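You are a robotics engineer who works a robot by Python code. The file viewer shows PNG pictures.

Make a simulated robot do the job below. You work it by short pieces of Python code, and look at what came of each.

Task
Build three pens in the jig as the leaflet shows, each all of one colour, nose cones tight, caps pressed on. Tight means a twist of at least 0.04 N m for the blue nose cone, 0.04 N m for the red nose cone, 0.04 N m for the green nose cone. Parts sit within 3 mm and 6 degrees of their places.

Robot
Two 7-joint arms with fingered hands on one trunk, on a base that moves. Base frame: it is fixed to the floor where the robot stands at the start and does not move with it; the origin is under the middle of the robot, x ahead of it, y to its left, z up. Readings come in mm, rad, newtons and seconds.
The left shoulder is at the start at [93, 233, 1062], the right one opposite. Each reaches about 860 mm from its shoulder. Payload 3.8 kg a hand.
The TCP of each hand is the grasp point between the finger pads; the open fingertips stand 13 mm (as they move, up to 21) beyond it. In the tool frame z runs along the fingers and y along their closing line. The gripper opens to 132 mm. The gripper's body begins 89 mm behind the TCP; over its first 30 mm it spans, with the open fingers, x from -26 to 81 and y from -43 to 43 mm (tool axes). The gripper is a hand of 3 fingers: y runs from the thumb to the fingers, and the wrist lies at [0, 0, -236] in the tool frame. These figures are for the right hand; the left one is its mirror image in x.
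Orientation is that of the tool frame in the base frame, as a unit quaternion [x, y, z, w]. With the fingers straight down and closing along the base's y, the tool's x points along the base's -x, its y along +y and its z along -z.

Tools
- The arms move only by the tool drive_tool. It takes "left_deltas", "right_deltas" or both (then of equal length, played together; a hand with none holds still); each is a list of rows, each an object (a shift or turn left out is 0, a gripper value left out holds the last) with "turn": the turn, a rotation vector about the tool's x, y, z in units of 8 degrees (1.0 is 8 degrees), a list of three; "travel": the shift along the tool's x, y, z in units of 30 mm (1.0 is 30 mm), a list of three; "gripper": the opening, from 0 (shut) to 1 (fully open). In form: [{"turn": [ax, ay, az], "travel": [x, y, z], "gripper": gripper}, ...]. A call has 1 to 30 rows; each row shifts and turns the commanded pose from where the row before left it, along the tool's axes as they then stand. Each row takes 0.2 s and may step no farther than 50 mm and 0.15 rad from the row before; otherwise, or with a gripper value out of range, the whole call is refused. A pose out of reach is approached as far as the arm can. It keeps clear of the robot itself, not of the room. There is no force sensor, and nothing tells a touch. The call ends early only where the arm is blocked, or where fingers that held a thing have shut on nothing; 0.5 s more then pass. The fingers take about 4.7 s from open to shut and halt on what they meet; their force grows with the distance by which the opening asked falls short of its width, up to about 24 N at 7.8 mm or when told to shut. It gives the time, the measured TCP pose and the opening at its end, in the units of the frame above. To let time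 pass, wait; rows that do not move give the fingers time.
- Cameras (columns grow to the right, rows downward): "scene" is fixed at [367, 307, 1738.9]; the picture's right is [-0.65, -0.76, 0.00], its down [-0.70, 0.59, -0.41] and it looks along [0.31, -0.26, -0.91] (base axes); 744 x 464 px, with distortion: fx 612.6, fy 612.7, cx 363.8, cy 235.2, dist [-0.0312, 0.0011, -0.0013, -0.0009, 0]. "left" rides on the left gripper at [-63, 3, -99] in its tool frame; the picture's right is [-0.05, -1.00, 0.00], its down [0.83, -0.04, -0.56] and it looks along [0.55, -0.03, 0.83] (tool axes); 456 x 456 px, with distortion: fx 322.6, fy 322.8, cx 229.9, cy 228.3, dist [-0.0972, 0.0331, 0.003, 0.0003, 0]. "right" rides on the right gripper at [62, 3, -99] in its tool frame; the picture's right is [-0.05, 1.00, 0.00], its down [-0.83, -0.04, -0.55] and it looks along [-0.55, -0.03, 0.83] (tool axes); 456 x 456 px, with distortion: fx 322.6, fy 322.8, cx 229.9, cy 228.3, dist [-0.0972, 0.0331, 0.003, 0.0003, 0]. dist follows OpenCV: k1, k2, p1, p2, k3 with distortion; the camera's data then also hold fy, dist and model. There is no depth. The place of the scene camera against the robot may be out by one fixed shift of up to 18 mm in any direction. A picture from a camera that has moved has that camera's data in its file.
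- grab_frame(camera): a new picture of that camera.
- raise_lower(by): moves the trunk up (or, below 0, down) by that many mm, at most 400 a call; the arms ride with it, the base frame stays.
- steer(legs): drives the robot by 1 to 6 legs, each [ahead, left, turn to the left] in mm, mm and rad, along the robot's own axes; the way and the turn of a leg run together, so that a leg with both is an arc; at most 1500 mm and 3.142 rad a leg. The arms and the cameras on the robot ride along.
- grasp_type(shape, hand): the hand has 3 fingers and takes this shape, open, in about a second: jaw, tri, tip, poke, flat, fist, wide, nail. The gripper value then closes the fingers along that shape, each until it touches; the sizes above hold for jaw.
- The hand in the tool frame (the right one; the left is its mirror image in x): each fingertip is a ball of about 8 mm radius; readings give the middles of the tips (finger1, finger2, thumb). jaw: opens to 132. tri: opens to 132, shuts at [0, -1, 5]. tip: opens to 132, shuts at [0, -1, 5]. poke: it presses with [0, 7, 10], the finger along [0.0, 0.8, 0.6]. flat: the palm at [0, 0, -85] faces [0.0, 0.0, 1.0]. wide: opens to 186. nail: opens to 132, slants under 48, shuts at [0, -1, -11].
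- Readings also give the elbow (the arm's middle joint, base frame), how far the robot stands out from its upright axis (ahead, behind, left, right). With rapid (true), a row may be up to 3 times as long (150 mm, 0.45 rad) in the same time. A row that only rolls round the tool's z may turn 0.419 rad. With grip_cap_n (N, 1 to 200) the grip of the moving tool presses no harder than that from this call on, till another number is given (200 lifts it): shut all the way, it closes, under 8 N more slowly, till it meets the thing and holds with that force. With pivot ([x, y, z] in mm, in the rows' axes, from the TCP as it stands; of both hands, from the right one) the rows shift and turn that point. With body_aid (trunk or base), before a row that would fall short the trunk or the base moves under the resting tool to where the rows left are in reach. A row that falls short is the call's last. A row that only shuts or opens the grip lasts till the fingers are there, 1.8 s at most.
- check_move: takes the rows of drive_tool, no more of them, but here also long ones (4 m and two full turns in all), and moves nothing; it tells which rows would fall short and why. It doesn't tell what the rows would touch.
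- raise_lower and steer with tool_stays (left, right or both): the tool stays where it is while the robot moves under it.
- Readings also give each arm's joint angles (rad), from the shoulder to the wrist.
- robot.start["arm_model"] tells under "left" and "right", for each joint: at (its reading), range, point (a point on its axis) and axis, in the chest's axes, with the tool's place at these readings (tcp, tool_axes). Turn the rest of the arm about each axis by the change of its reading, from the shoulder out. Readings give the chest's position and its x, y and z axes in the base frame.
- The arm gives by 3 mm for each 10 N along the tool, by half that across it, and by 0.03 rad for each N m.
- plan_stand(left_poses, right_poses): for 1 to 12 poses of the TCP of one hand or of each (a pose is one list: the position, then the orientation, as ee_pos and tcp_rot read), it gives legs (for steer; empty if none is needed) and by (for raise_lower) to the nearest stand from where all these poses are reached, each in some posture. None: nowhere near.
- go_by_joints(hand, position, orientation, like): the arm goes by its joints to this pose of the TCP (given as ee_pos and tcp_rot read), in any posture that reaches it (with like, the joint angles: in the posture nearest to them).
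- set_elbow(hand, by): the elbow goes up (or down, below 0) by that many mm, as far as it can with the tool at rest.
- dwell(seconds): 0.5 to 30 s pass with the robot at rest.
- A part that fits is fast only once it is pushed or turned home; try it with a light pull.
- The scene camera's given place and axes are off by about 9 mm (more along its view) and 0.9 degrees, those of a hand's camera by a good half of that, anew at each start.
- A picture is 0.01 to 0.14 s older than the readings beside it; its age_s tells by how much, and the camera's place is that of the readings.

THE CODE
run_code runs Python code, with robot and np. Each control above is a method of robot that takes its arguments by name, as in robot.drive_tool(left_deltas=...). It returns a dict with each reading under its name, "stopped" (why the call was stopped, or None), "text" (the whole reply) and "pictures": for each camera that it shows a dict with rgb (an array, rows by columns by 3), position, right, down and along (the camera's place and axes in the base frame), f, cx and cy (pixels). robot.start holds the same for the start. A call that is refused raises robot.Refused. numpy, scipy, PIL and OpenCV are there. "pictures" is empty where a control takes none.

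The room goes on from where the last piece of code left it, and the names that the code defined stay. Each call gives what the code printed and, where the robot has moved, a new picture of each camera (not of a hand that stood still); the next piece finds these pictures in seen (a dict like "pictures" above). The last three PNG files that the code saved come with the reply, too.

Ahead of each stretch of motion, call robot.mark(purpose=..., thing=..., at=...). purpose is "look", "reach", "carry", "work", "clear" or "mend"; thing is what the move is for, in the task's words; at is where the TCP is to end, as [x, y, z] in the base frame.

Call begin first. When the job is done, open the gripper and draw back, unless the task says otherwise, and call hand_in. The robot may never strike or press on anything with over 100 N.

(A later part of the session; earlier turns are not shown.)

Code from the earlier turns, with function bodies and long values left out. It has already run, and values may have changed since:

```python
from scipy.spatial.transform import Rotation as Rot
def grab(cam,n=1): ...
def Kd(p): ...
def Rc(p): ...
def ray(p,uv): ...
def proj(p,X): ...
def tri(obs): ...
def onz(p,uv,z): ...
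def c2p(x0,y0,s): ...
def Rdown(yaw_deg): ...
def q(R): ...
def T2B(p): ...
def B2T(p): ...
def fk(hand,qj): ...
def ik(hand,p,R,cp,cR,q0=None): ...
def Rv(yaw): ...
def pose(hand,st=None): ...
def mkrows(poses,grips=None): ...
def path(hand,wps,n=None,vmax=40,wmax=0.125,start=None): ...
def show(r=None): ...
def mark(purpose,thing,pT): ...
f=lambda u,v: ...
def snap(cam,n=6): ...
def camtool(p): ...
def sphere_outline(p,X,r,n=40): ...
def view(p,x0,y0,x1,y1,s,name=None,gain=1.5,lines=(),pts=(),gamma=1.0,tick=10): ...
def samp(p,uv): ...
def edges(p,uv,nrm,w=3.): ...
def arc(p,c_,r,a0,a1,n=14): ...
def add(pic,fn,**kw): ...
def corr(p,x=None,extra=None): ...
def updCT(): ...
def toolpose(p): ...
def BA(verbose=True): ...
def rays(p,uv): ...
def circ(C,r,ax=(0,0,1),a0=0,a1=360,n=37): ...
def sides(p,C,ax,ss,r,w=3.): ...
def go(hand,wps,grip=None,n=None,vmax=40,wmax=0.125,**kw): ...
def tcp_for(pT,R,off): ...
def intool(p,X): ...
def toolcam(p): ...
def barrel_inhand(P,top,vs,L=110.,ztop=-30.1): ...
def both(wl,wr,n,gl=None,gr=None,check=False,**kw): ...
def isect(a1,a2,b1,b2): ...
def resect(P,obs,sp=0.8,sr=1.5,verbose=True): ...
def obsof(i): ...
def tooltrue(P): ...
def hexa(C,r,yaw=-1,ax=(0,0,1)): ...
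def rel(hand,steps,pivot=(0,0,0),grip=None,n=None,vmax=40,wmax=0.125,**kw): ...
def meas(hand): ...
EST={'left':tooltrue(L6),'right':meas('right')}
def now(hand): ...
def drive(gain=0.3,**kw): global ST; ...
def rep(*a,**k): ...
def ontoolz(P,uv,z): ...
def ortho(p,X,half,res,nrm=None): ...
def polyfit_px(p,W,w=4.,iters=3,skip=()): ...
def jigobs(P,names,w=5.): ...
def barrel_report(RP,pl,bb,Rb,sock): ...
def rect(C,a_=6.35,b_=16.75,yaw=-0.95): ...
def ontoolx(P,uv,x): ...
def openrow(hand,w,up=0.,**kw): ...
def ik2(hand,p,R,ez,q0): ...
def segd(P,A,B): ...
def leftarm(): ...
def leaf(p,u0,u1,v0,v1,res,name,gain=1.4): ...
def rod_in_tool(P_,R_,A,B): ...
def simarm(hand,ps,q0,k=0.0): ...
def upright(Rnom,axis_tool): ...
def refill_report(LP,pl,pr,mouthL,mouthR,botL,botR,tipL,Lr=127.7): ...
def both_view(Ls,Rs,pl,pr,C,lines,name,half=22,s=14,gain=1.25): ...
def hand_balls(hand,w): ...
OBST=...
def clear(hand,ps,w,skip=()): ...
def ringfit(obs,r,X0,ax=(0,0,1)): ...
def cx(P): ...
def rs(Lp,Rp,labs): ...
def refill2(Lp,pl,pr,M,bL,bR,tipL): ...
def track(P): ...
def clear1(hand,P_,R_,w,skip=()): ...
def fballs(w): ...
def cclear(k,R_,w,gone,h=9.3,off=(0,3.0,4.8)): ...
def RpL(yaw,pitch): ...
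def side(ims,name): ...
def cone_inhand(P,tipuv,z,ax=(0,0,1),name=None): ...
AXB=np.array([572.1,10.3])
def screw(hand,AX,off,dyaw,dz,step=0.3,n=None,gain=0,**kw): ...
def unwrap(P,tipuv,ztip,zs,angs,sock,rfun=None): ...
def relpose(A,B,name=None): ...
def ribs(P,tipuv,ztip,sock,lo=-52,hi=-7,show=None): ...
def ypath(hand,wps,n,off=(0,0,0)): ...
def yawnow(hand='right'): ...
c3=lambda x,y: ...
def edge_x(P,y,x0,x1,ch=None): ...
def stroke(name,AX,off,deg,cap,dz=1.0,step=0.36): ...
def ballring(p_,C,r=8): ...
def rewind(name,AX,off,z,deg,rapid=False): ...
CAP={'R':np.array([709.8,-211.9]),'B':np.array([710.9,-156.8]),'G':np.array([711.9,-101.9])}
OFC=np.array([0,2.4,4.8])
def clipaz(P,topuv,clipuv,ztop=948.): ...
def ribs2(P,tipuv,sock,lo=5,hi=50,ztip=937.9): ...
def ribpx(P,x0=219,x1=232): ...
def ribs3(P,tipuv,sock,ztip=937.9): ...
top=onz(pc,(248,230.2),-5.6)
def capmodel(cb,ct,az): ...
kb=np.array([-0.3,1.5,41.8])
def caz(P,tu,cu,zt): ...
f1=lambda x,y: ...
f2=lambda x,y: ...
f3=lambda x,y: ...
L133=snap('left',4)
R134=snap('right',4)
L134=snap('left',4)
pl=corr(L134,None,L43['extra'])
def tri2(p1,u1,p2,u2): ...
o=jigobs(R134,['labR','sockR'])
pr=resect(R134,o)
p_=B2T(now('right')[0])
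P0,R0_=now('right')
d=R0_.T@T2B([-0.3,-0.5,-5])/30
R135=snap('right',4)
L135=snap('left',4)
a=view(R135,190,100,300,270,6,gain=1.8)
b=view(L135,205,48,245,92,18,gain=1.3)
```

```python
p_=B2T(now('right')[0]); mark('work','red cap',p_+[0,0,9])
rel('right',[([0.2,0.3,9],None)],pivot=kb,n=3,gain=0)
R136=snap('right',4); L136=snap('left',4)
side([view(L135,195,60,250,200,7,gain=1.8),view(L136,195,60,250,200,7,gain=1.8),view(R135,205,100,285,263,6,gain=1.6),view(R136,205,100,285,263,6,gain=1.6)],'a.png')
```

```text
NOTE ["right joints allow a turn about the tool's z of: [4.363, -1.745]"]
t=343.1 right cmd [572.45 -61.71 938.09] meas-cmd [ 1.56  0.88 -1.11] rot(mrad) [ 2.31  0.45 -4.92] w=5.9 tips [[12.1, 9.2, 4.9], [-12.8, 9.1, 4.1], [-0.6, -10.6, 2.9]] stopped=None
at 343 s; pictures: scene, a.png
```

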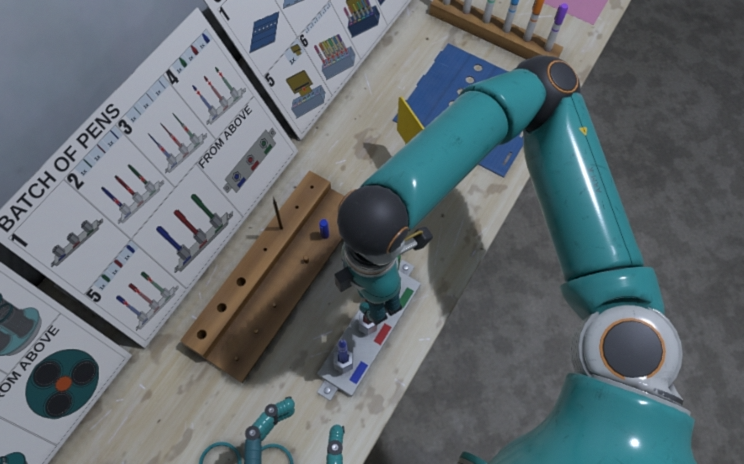

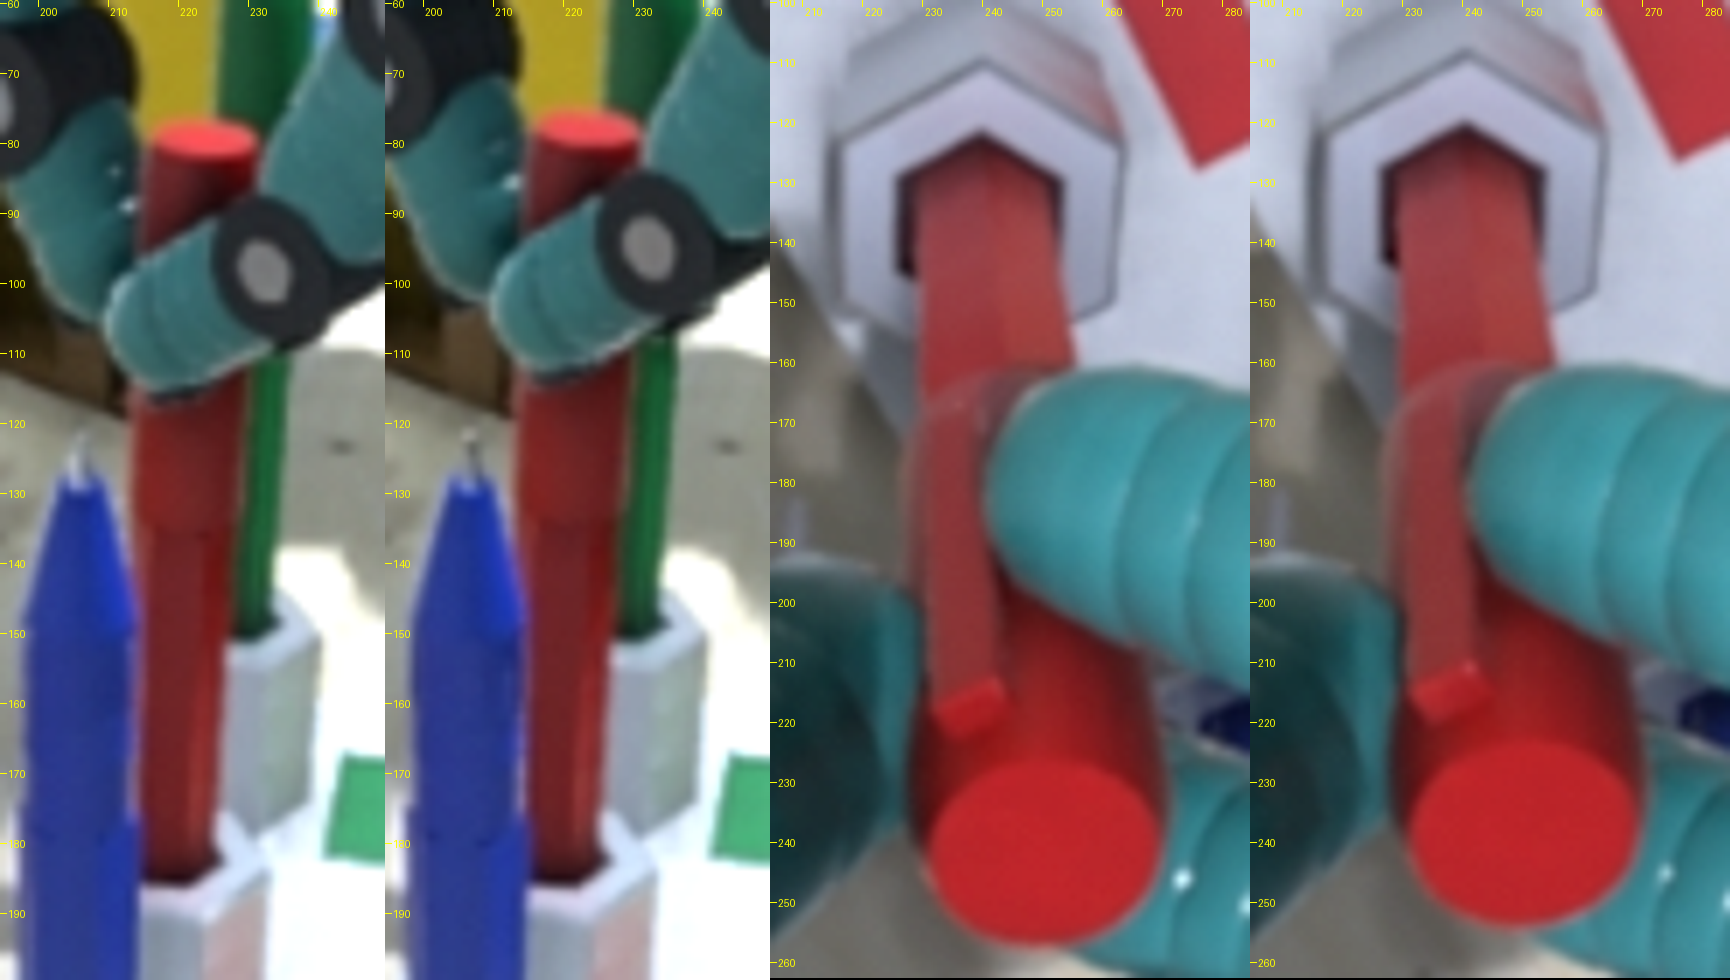

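```python
p_=B2T(now('right')[0]); mark('work','red cap',p_+[0,0,4])
rel('right',[([0,0,4],None)],pivot=kb,n=2,gain=0)
R137=snap('right',4); L137=snap('left',4)
side([view(L133,195,60,250,200,7,gain=1.8),view(L135,195,60,250,200,7,gain=1.8),view(L137,195,60,250,200,7,gain=1.8),view(R137,205,100,285,263,6,gain=1.6)],'a.png')
```

```text
NOTE ["right joints allow a turn about the tool's z of: [4.363, -1.745]"]
t=343.7 right cmd [572.45 -61.71 942.09] meas-cmd [ 0.95  1.09 -0.49] rot(mrad) [ 1.39 -0.57 -3.49] w=5.9 tips [[12.1, 9.2, 4.9], [-12.8, 9.1, 4.1], [-0.6, -10.6, 2.9]] stopped=None
at 344 s; pictures: scene, right, a.png
```

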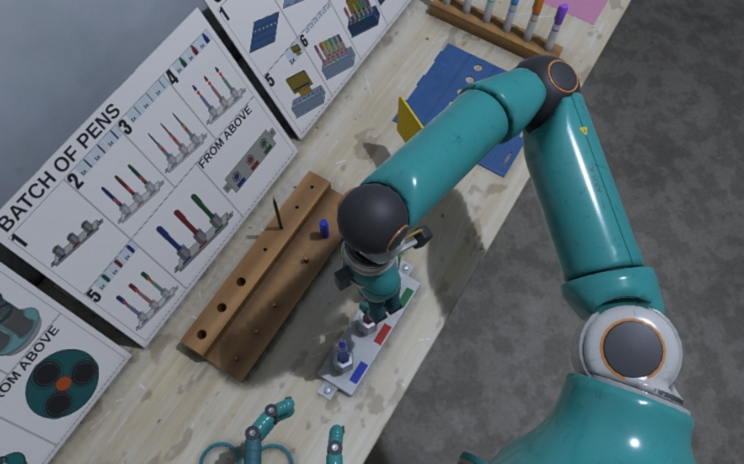

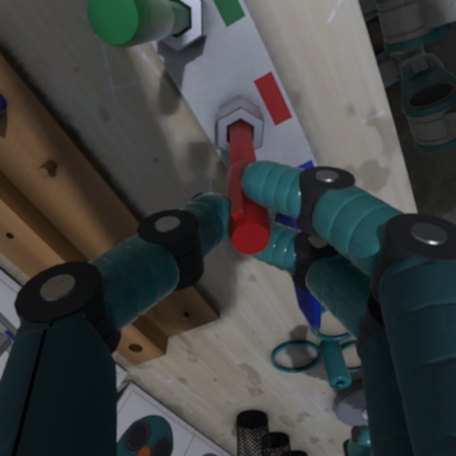

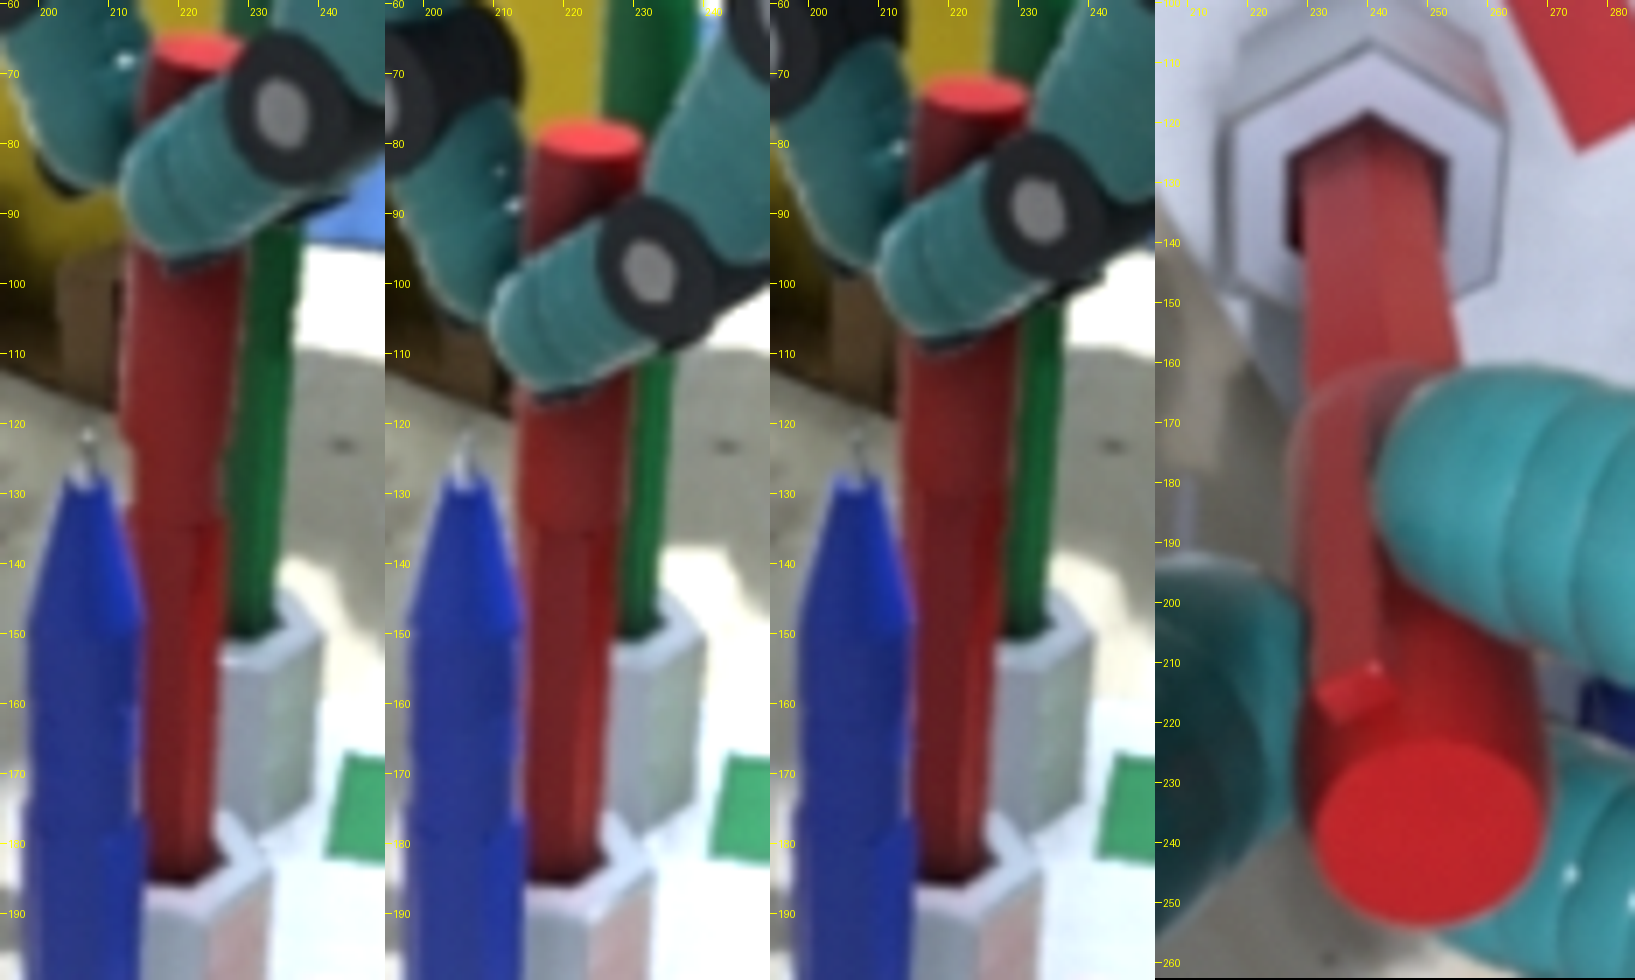

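```python
caz(R137,(250.4,238.4),(238.2,214.7),953.0)
OBST['penR']=(571,-60.2,949,9); OBST['capR']=(710,-211.7,822,4)
print(yawnow())
view(R137,210,100,275,170,14,'a.png',gain=1.6)
```

```text
dz 2.5 r 8.32 az -91.7;  dz 3 r 8.04 az -90.8;  dz 3.5 r 7.76 az -89.8;  dz 4 r 7.49 az -88.7;
63.388312383240674
at 344 s; pictures: a.png
```

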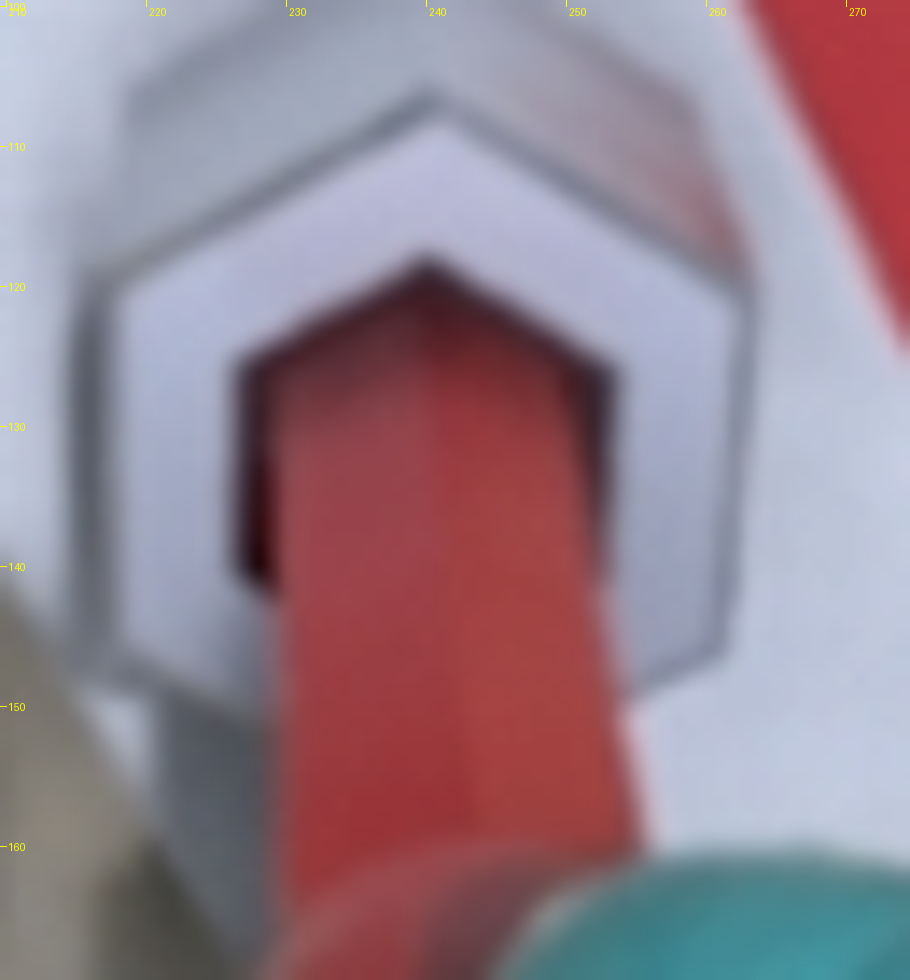

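```python
p_=B2T(now('right')[0]); mark('work','red cap',p_+[0,0,-6.5])
rel('right',[([0.1,0.2,-6.5],None)],pivot=kb,n=3,gain=0)
mark('clear','red cap',p_+[0,0,-6.5])
drive(right_deltas=[{'gripper':17/132}],gain=0)
R138=snap('right',4); L138=snap('left',4)
side([view(L138,205,48,245,92,18,gain=1.3),view(R138,205,100,285,263,6,gain=1.6)],'a.png')
```

```text
NOTE ["right joints allow a turn about the tool's z of: [4.363, -1.745]"]
t=344.8 right cmd [572.55 -61.51 935.59] meas-cmd [ 0.8   0.74 -0.02] rot(mrad) [ 2.77  0.04 -4.66] w=5.9 tips [[12.1, 9.2, 4.9], [-12.8, 9.1, 4.1], [-0.6, -10.6, 2.9]] stopped=None
NOTE ["right joints allow a turn about the tool's z of: [4.363, -1.745]"]
t=346.3 right cmd [572.55 -61.51 935.59] meas-cmd [ 0.29  0.26 -1.33] rot(mrad) [ 1.55 -0.65 -4.14] w=15.6 tips [[11.9, 16.9, 4.4], [-12.0, 17.0, 6.6], [0.1, -16.9, 4.6]] stopped=None
at 346 s; pictures: scene, right, a.png
```

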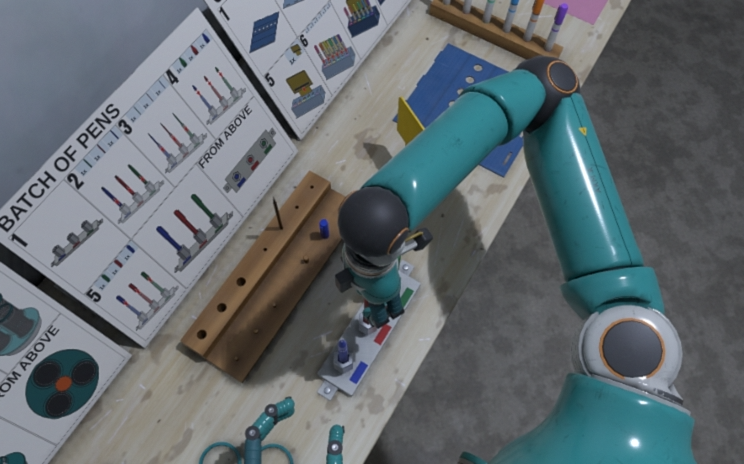

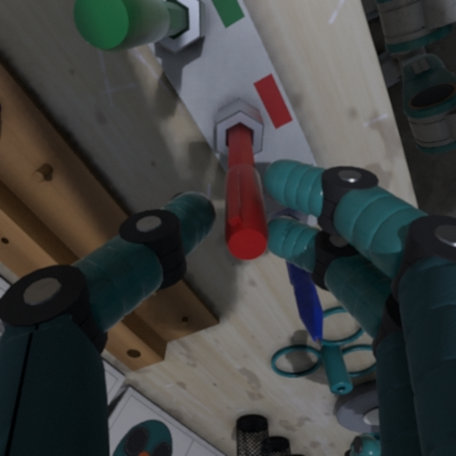

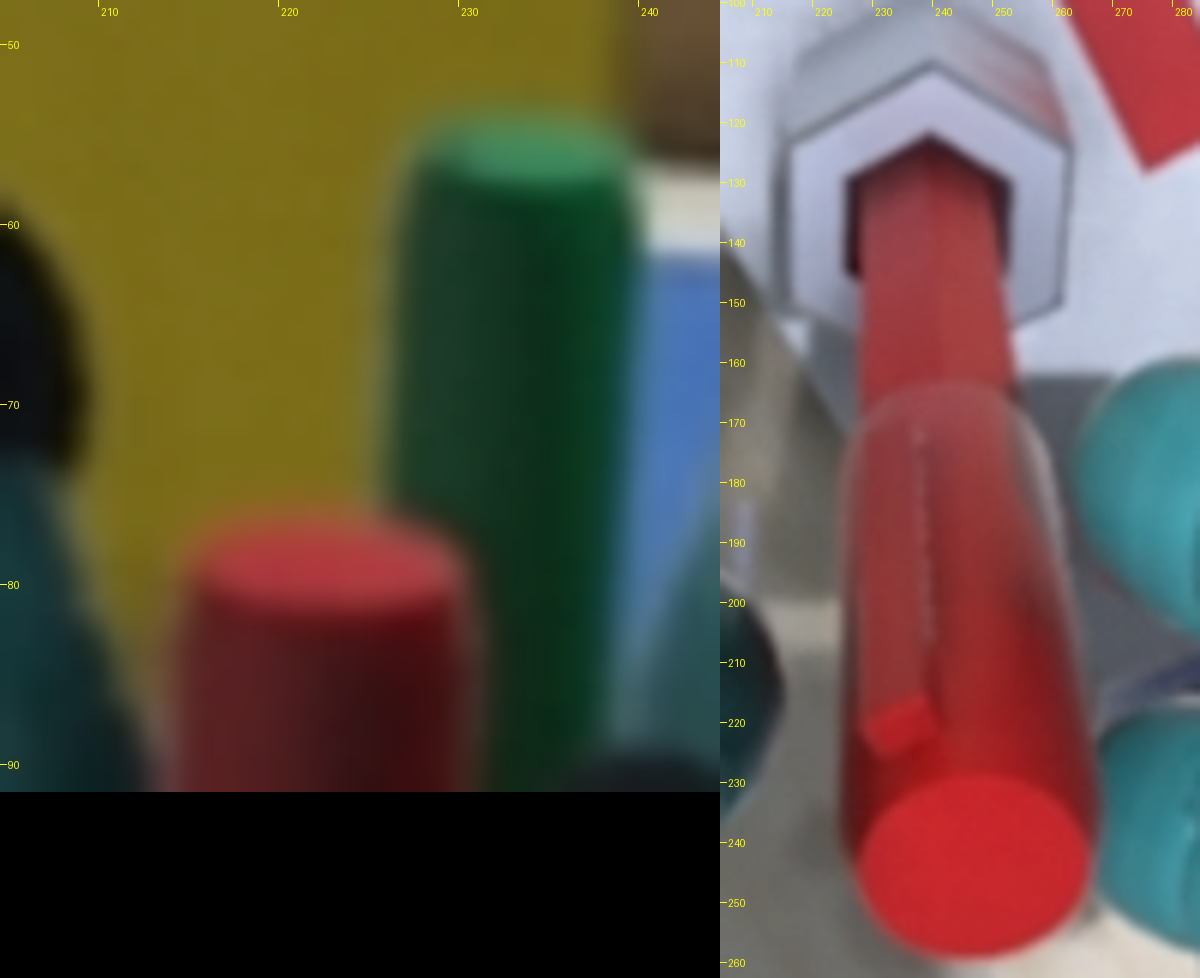

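```python
f6=lambda x,y:(205+(x-720+.5)/6-.5,100+(y+.5)/6-.5)
o=jigobs(R138,['labR','sockR']); pr=resect(R138,o)
print('red',tri2(pl,(222.7,78.9),pr,f6(975,864)))
caz(R138,f6(975,864),f6(899,726),948.2)
P0,R0_=now('right'); c0=B2T(P0+R0_@OFC); y0=yawnow(); print(c0,y0)
ps=ypath('right',[(0,None,y0),(0.2,[c0[0],c0[1],966],y0),(0.34,[c0[0]+16,c0[1]-9,978],y0-22),(0.6,[655,-122,968],-55),(0.82,[702,-153,915],-108),(1,[*CAP['B'],876],-112)],19,OFC)
print(clear('right',ps[4:],17),clear('right',ps,17))
print(robot.check_move(right_deltas=mkrows(ps))['text'][:300])
```

```text
labR [-0.26  0.55] 0.09;  sockR [-0.08  1.82] 0.23;
resect [-0.2  -0.56 -0.68  0.2   0.35 -0.51] rms 0.38
red [570.99 -60.63 947.82]
  dz 2.5 r 7.95 az -90.0;  dz 3 r 7.67 az -88.9;  dz 3.5 r 7.39 az -87.6;  dz 4 r 7.12 az -86.3;
[570.41 -60.44 930.79] 63.388312383240674
max step 22.6 max turn 0.372
{'K': 26, 'penR': 10, 'penG': 39, 'penB': 45, 'capR': 56, 'capB': 14, 'hub': 271, 'peg1': 141, 'peg2': 187, 'peg3': 230, 'lefthand': 114} {'K': 26, 'penR': 2, 'penG': 39, 'penB': 36, 'capR': 56, 'capB': 14, 'hub': 260, 'peg1': 141, 'peg2': 187, 'peg3': 221, 'lefthand': 114}
every row is in reach
right fingertips at the last pose, as now bent (base frame): [[740.0, 80.0, 875.0], [738.0, 56.0, 874.0], [705.0, 70.0, 876.0]]
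at 346 s; pictures: scene
```

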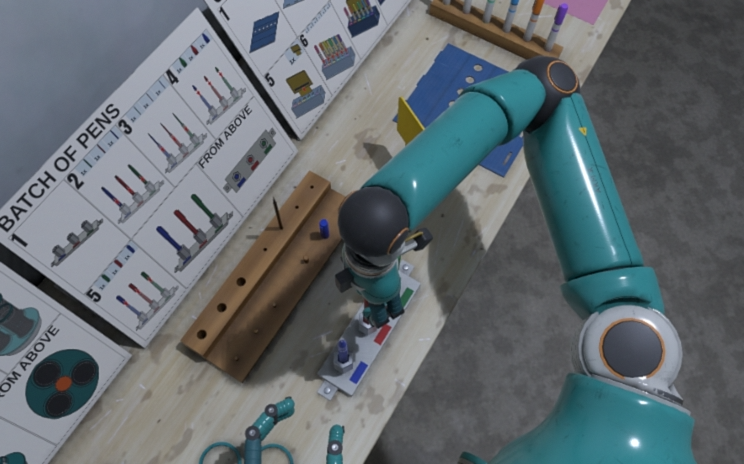

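```python
ps=ypath('right',[(0,None,y0),(0.2,[c0[0]+0.4,c0[1],966],y0),(0.34,[c0[0]+16,c0[1]-9,978],y0-30),(0.6,[655,-122,968],-50),(0.82,[702,-153,915],-106),(1,[*CAP['B'],876],-112)],20,OFC)
print(clear('right',ps[4:],17))
mark('reach','blue cap',B2T(ps[-1][0]))
drive(right_deltas=mkrows(ps),rapid=True)
R139=snap('right',4)
view(R139,0,0,456,456,3,'a.png',tick=50)
```

```text
max step 21.6 max turn 0.304
{'K': 26, 'penR': 9, 'penG': 38, 'penB': 44, 'capR': 56, 'capB': 14, 'hub': 271, 'peg1': 141, 'peg2': 187, 'peg3': 230, 'lefthand': 113}
NOTE ["right joints allow a turn about the tool's z of: [1.745, -4.189]"]
t=350.5 right cmd [ 708.67 -155.9   880.8 ] meas-cmd [-0.11  1.89 -0.21] rot(mrad) [ 0.79  3.64 -0.  ] w=15.5 tips [[11.9, 16.9, 4.4], [-12.0, 17.0, 6.6], [0.1, -16.9, 4.6]] stopped=None
at 351 s; pictures: scene, right, a.png
```

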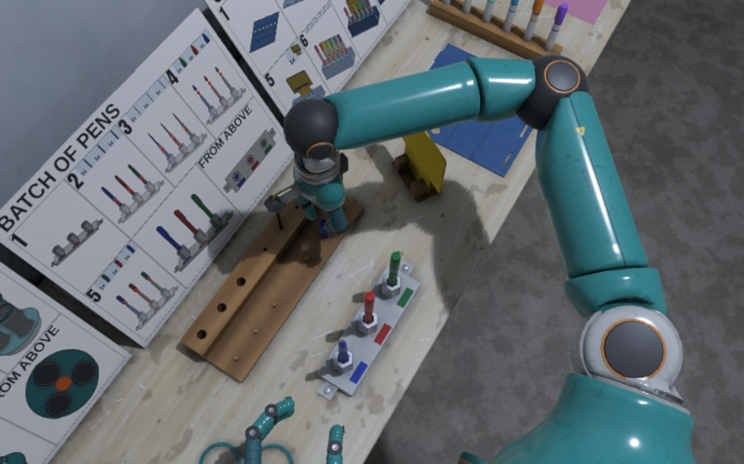

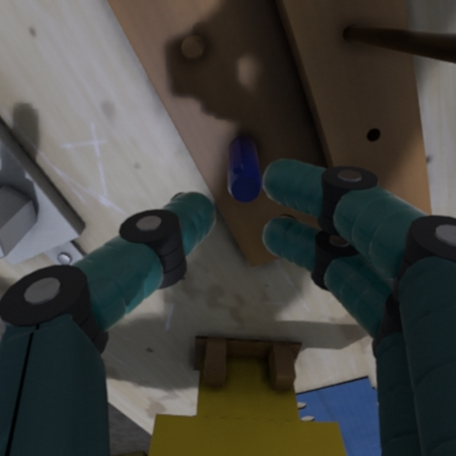

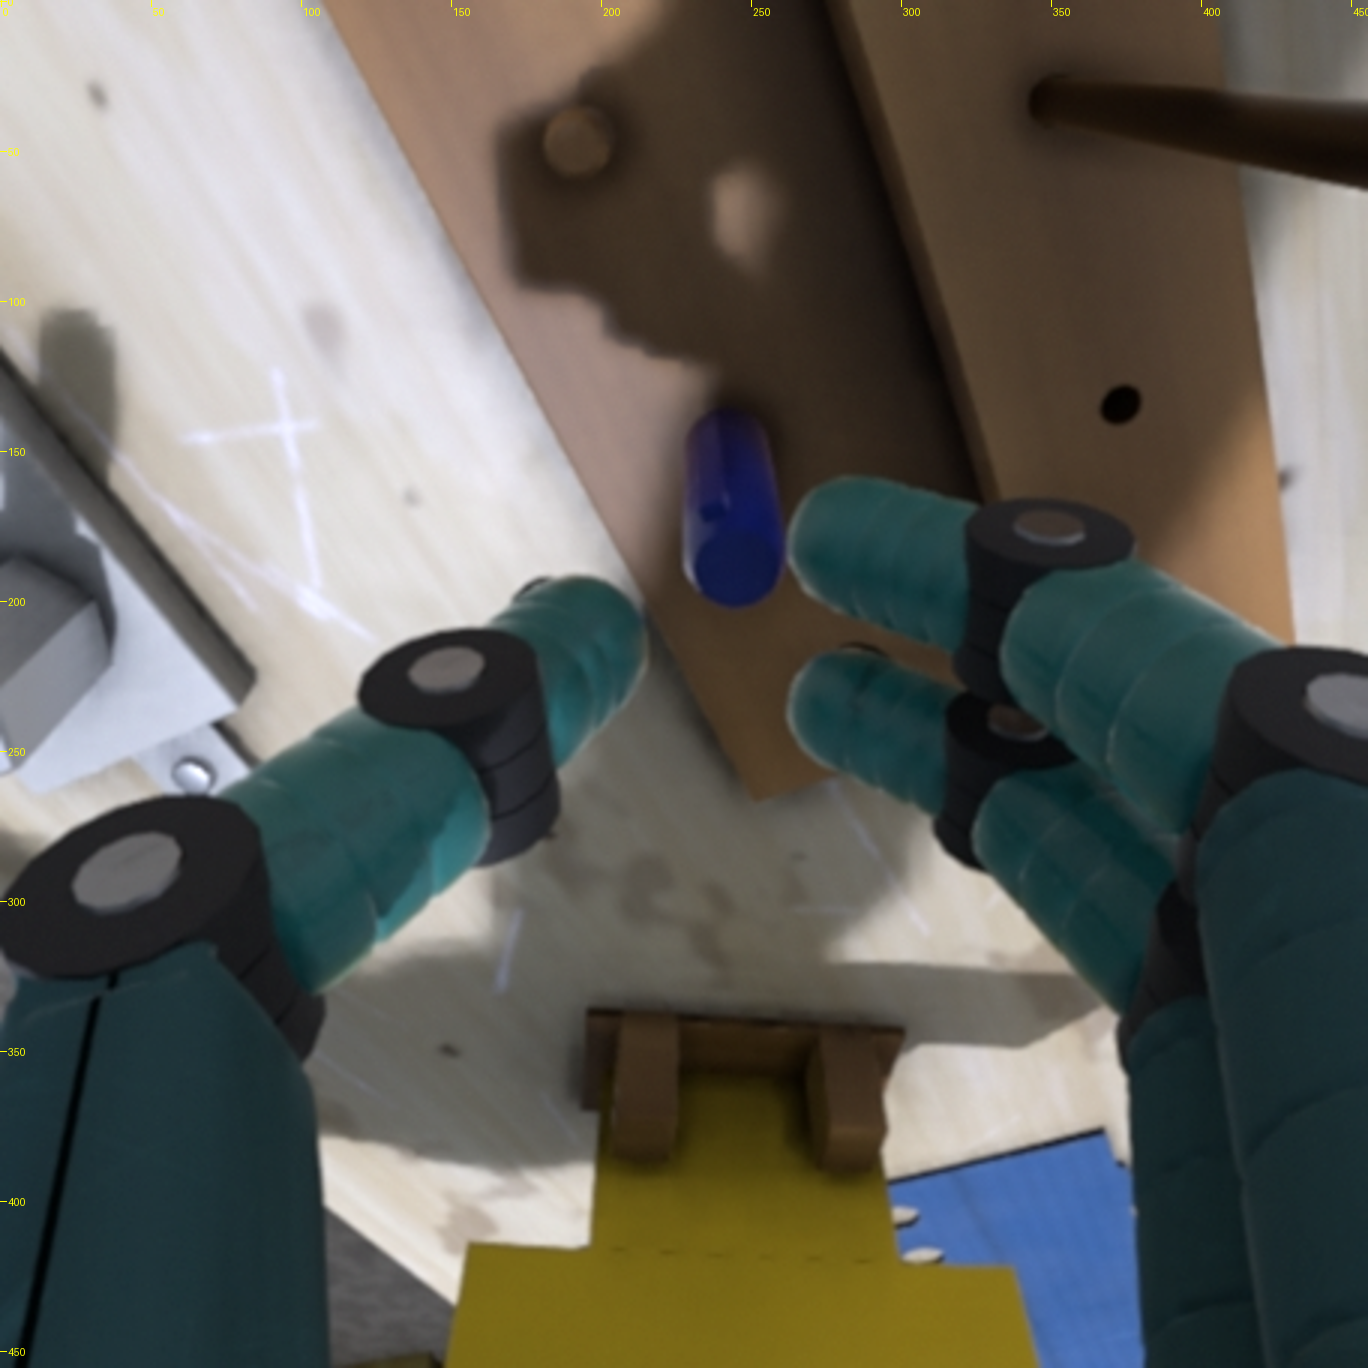

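```python
pr=resect(R139,{'refGb':c3(1120,404),'capB':c3(736,568),'screwR':c3(191,776)})
cB=B2T(onz(pr,c3(736,568),855.5)); print(cB)
tt=tooltrue(R139); print(B2T(tt[0]))
assert np.hypot(*(cB[:2]-CAP['B']))<1.5
EST['right']=tt
g_=tcp_for([cB[0]+0.5,cB[1],845.3],Rv(-112),OFC)
mark('reach','blue cap',g_)
go('right',[(g_,Rv(-112))],n=5)
drive(right_deltas=[{'gripper':0.0}],grip_cap_n=6,gain=0)
R140=snap('right',4)
pc=toolcam(R140)
view(R140,190,140,300,260,8,'a.png',gain=2.6,lines=[proj(pc,c) for c in capmodel(kb,top,0)])
```

```text
resect [ 0.27 -1.46 -0.6  -0.84 -3.48  1.88] rms 0.29
[ 711.16 -157.11  855.5 ]
[ 708.84 -155.24  879.62]
NOTE ["right joints allow a turn about the tool's z of: [1.745, -4.189]"]
t=351.9 right cmd [ 709.43 -156.21  850.1 ] meas-cmd [-0.27  0.8   0.16] rot(mrad) [ 4.34 -0.63 -3.54] w=15.5 tips [[11.9, 16.9, 4.4], [-12.0, 17.0, 6.6], [0.1, -16.9, 4.6]] stopped=None
NOTE ["right joints allow a turn about the tool's z of: [1.745, -4.189]"]
t=353.2 right cmd [ 709.36 -155.97  850.15] meas-cmd [-0.24  0.36  0.41] rot(mrad) [ 2.96 -0.63 -2.61] w=3.2 tips [[12.6, 11.4, 6.3], [-11.8, 10.0, 7.1], [0.6, -9.5, 4.1]] stopped=None
at 353 s; pictures: scene, right, a.png
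```

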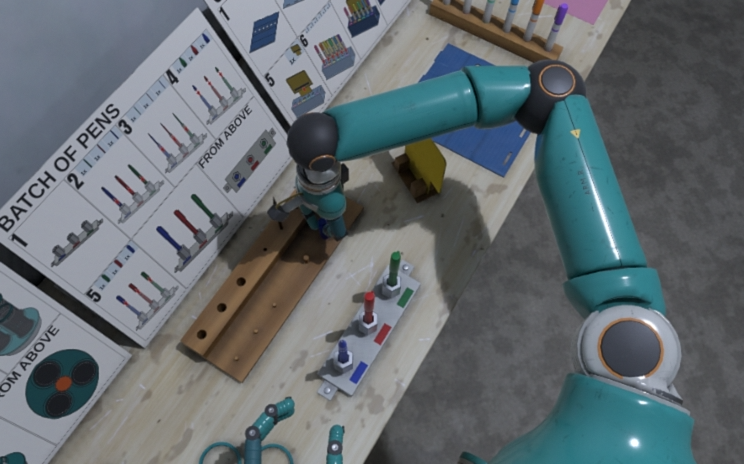

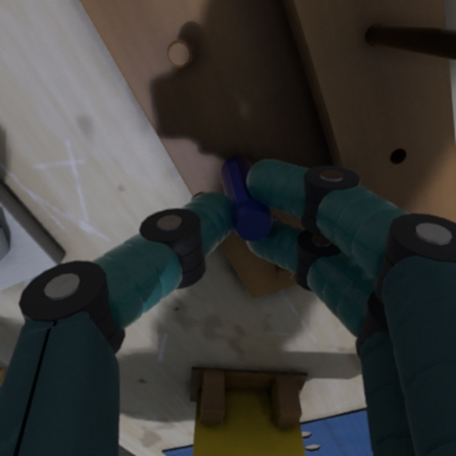

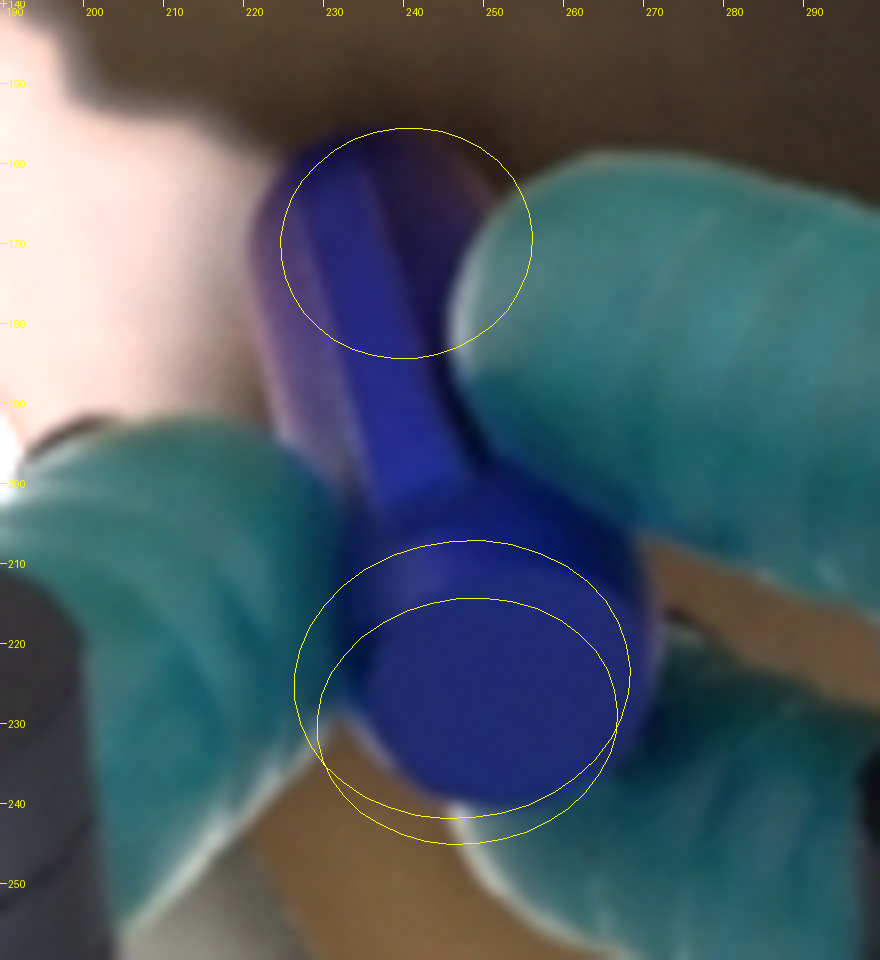

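```python
pr=resect(R140,{'refGb':(398.3,156.3)}); print(B2T(tooltrue(R140)[0]),B2T(meas('right')[0]))
topB=onz(pc,(253.8,225.5),-4.9); kbB=onz(pc,(236.4,169.8),41.9); print(topB,kbB)
view(R140,190,140,300,260,8,'a.png',gain=2.6,lines=[proj(pc,c) for c in capmodel(kbB,topB,0)])
axB=(kbB-topB)/np.linalg.norm(kbB-topB); print(np.degrees(axB[:2]))
```

```text
resect [ 0.55 -1.01  0.71 -0.47 -0.35 -0.08] rms 0.03
[ 709.64 -156.02  851.27] [ 709.12 -155.61  850.56]
[ 0.3   4.61 -4.9 ] [ 0.02 -0.31 41.9 ]
[-0.33 -5.99]
at 353 s; pictures: a.png
```

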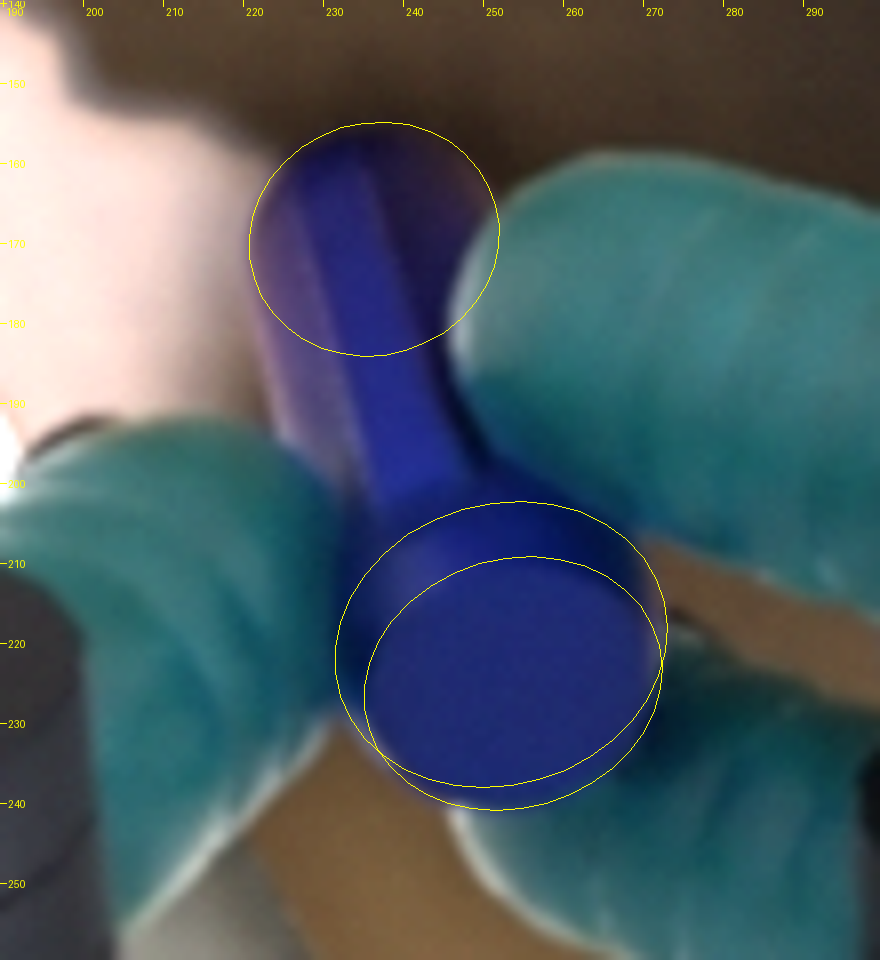

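```python
P0,R0_=now('right'); kb=kbB.copy(); c0=B2T(P0+R0_@kb); y0=yawnow(); print(c0,y0)
def tiltpath(ps,ax,off,i0,i1):
    rv=np.cross(ax,[0,0,1.]); rv=rv/np.linalg.norm(rv)*np.arccos(ax[2]); out=[]
    for i,(p_,R_) in enumerate(ps):
        s=np.clip((i-i0)/(i1-i0),0,1); Rn=R_@Rot.from_rotvec(rv*s).as_matrix(); out.append((p_+R_@off-Rn@off,Rn))
    return out
AXBt=np.array(AXB)+[-0.7,0]
ps=ypath('right',[(0,None,y0),(0.16,[c0[0],c0[1],845],y0),(0.32,[c0[0]-16,c0[1]+4,898],y0+10),(0.58,[655,-75,955],-32),(0.82,[598,-2,958],32),(1,[*AXBt,948],63.5)],21,kb)
ps=tiltpath(ps,axB,kb,9,19); print(ps[-1][1]@axB)
print(clear('right',ps,6,skip=('capB',)))
print(robot.check_move(right_deltas=mkrows(ps))['text'][:300]); print(B2T(ps[-1][0]), B2T(meas('left')[0]))
```

```text
[ 709.08 -155.78  808.25] -112.06085483486112
max step 23.8 max turn 0.242
[ 0. -0. -1.]
{'K': 27, 'penR': 56, 'penG': 69, 'penB': 33, 'capR': 35, 'hub': 223, 'peg1': 130, 'peg2': 174, 'peg3': 210, 'lefthand': 55}
every row is in reach
right fingertips at the last pose, as now bent (base frame): [[532.0, 175.0, 985.0], [537.0, 198.0, 985.0], [555.0, 183.0, 985.0]]
[575.16   8.72 989.7 ] [549.3  122.2  957.78]
at 353 s; pictures: scene
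```

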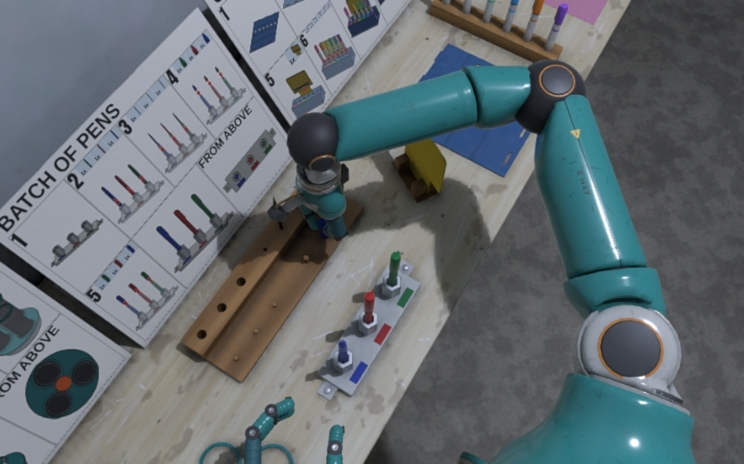

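```python
mark('carry','blue cap',B2T(ps[-1][0]))
drive(right_deltas=mkrows(ps),rapid=True)
R141=snap('right',4); L141=snap('left',4)
pc=toolcam(R141)
a=view(R141,190,90,300,260,6,gain=1.8,lines=[proj(pc,c) for c in capmodel(kb,topB,0)])
b=view(L141,140,0,290,204,5,tick=20)
side([a,b],'a.png'); view(R141,0,0,456,456,3,'b.png',tick=50)
```

```text
NOTE ["right joints allow a turn about the tool's z of: [4.538, -1.92]"]
t=357.8 right cmd [575.16   8.72 989.7 ] meas-cmd [0.66 0.03 0.23] rot(mrad) [-0.04 -0.01 -1.3 ] w=1.8 tips [[11.9, 10.3, 5.6], [-11.8, 10.0, 7.1], [0.6, -9.5, 4.1]] stopped=None
at 358 s; pictures: scene, right, a.png, b.png
```

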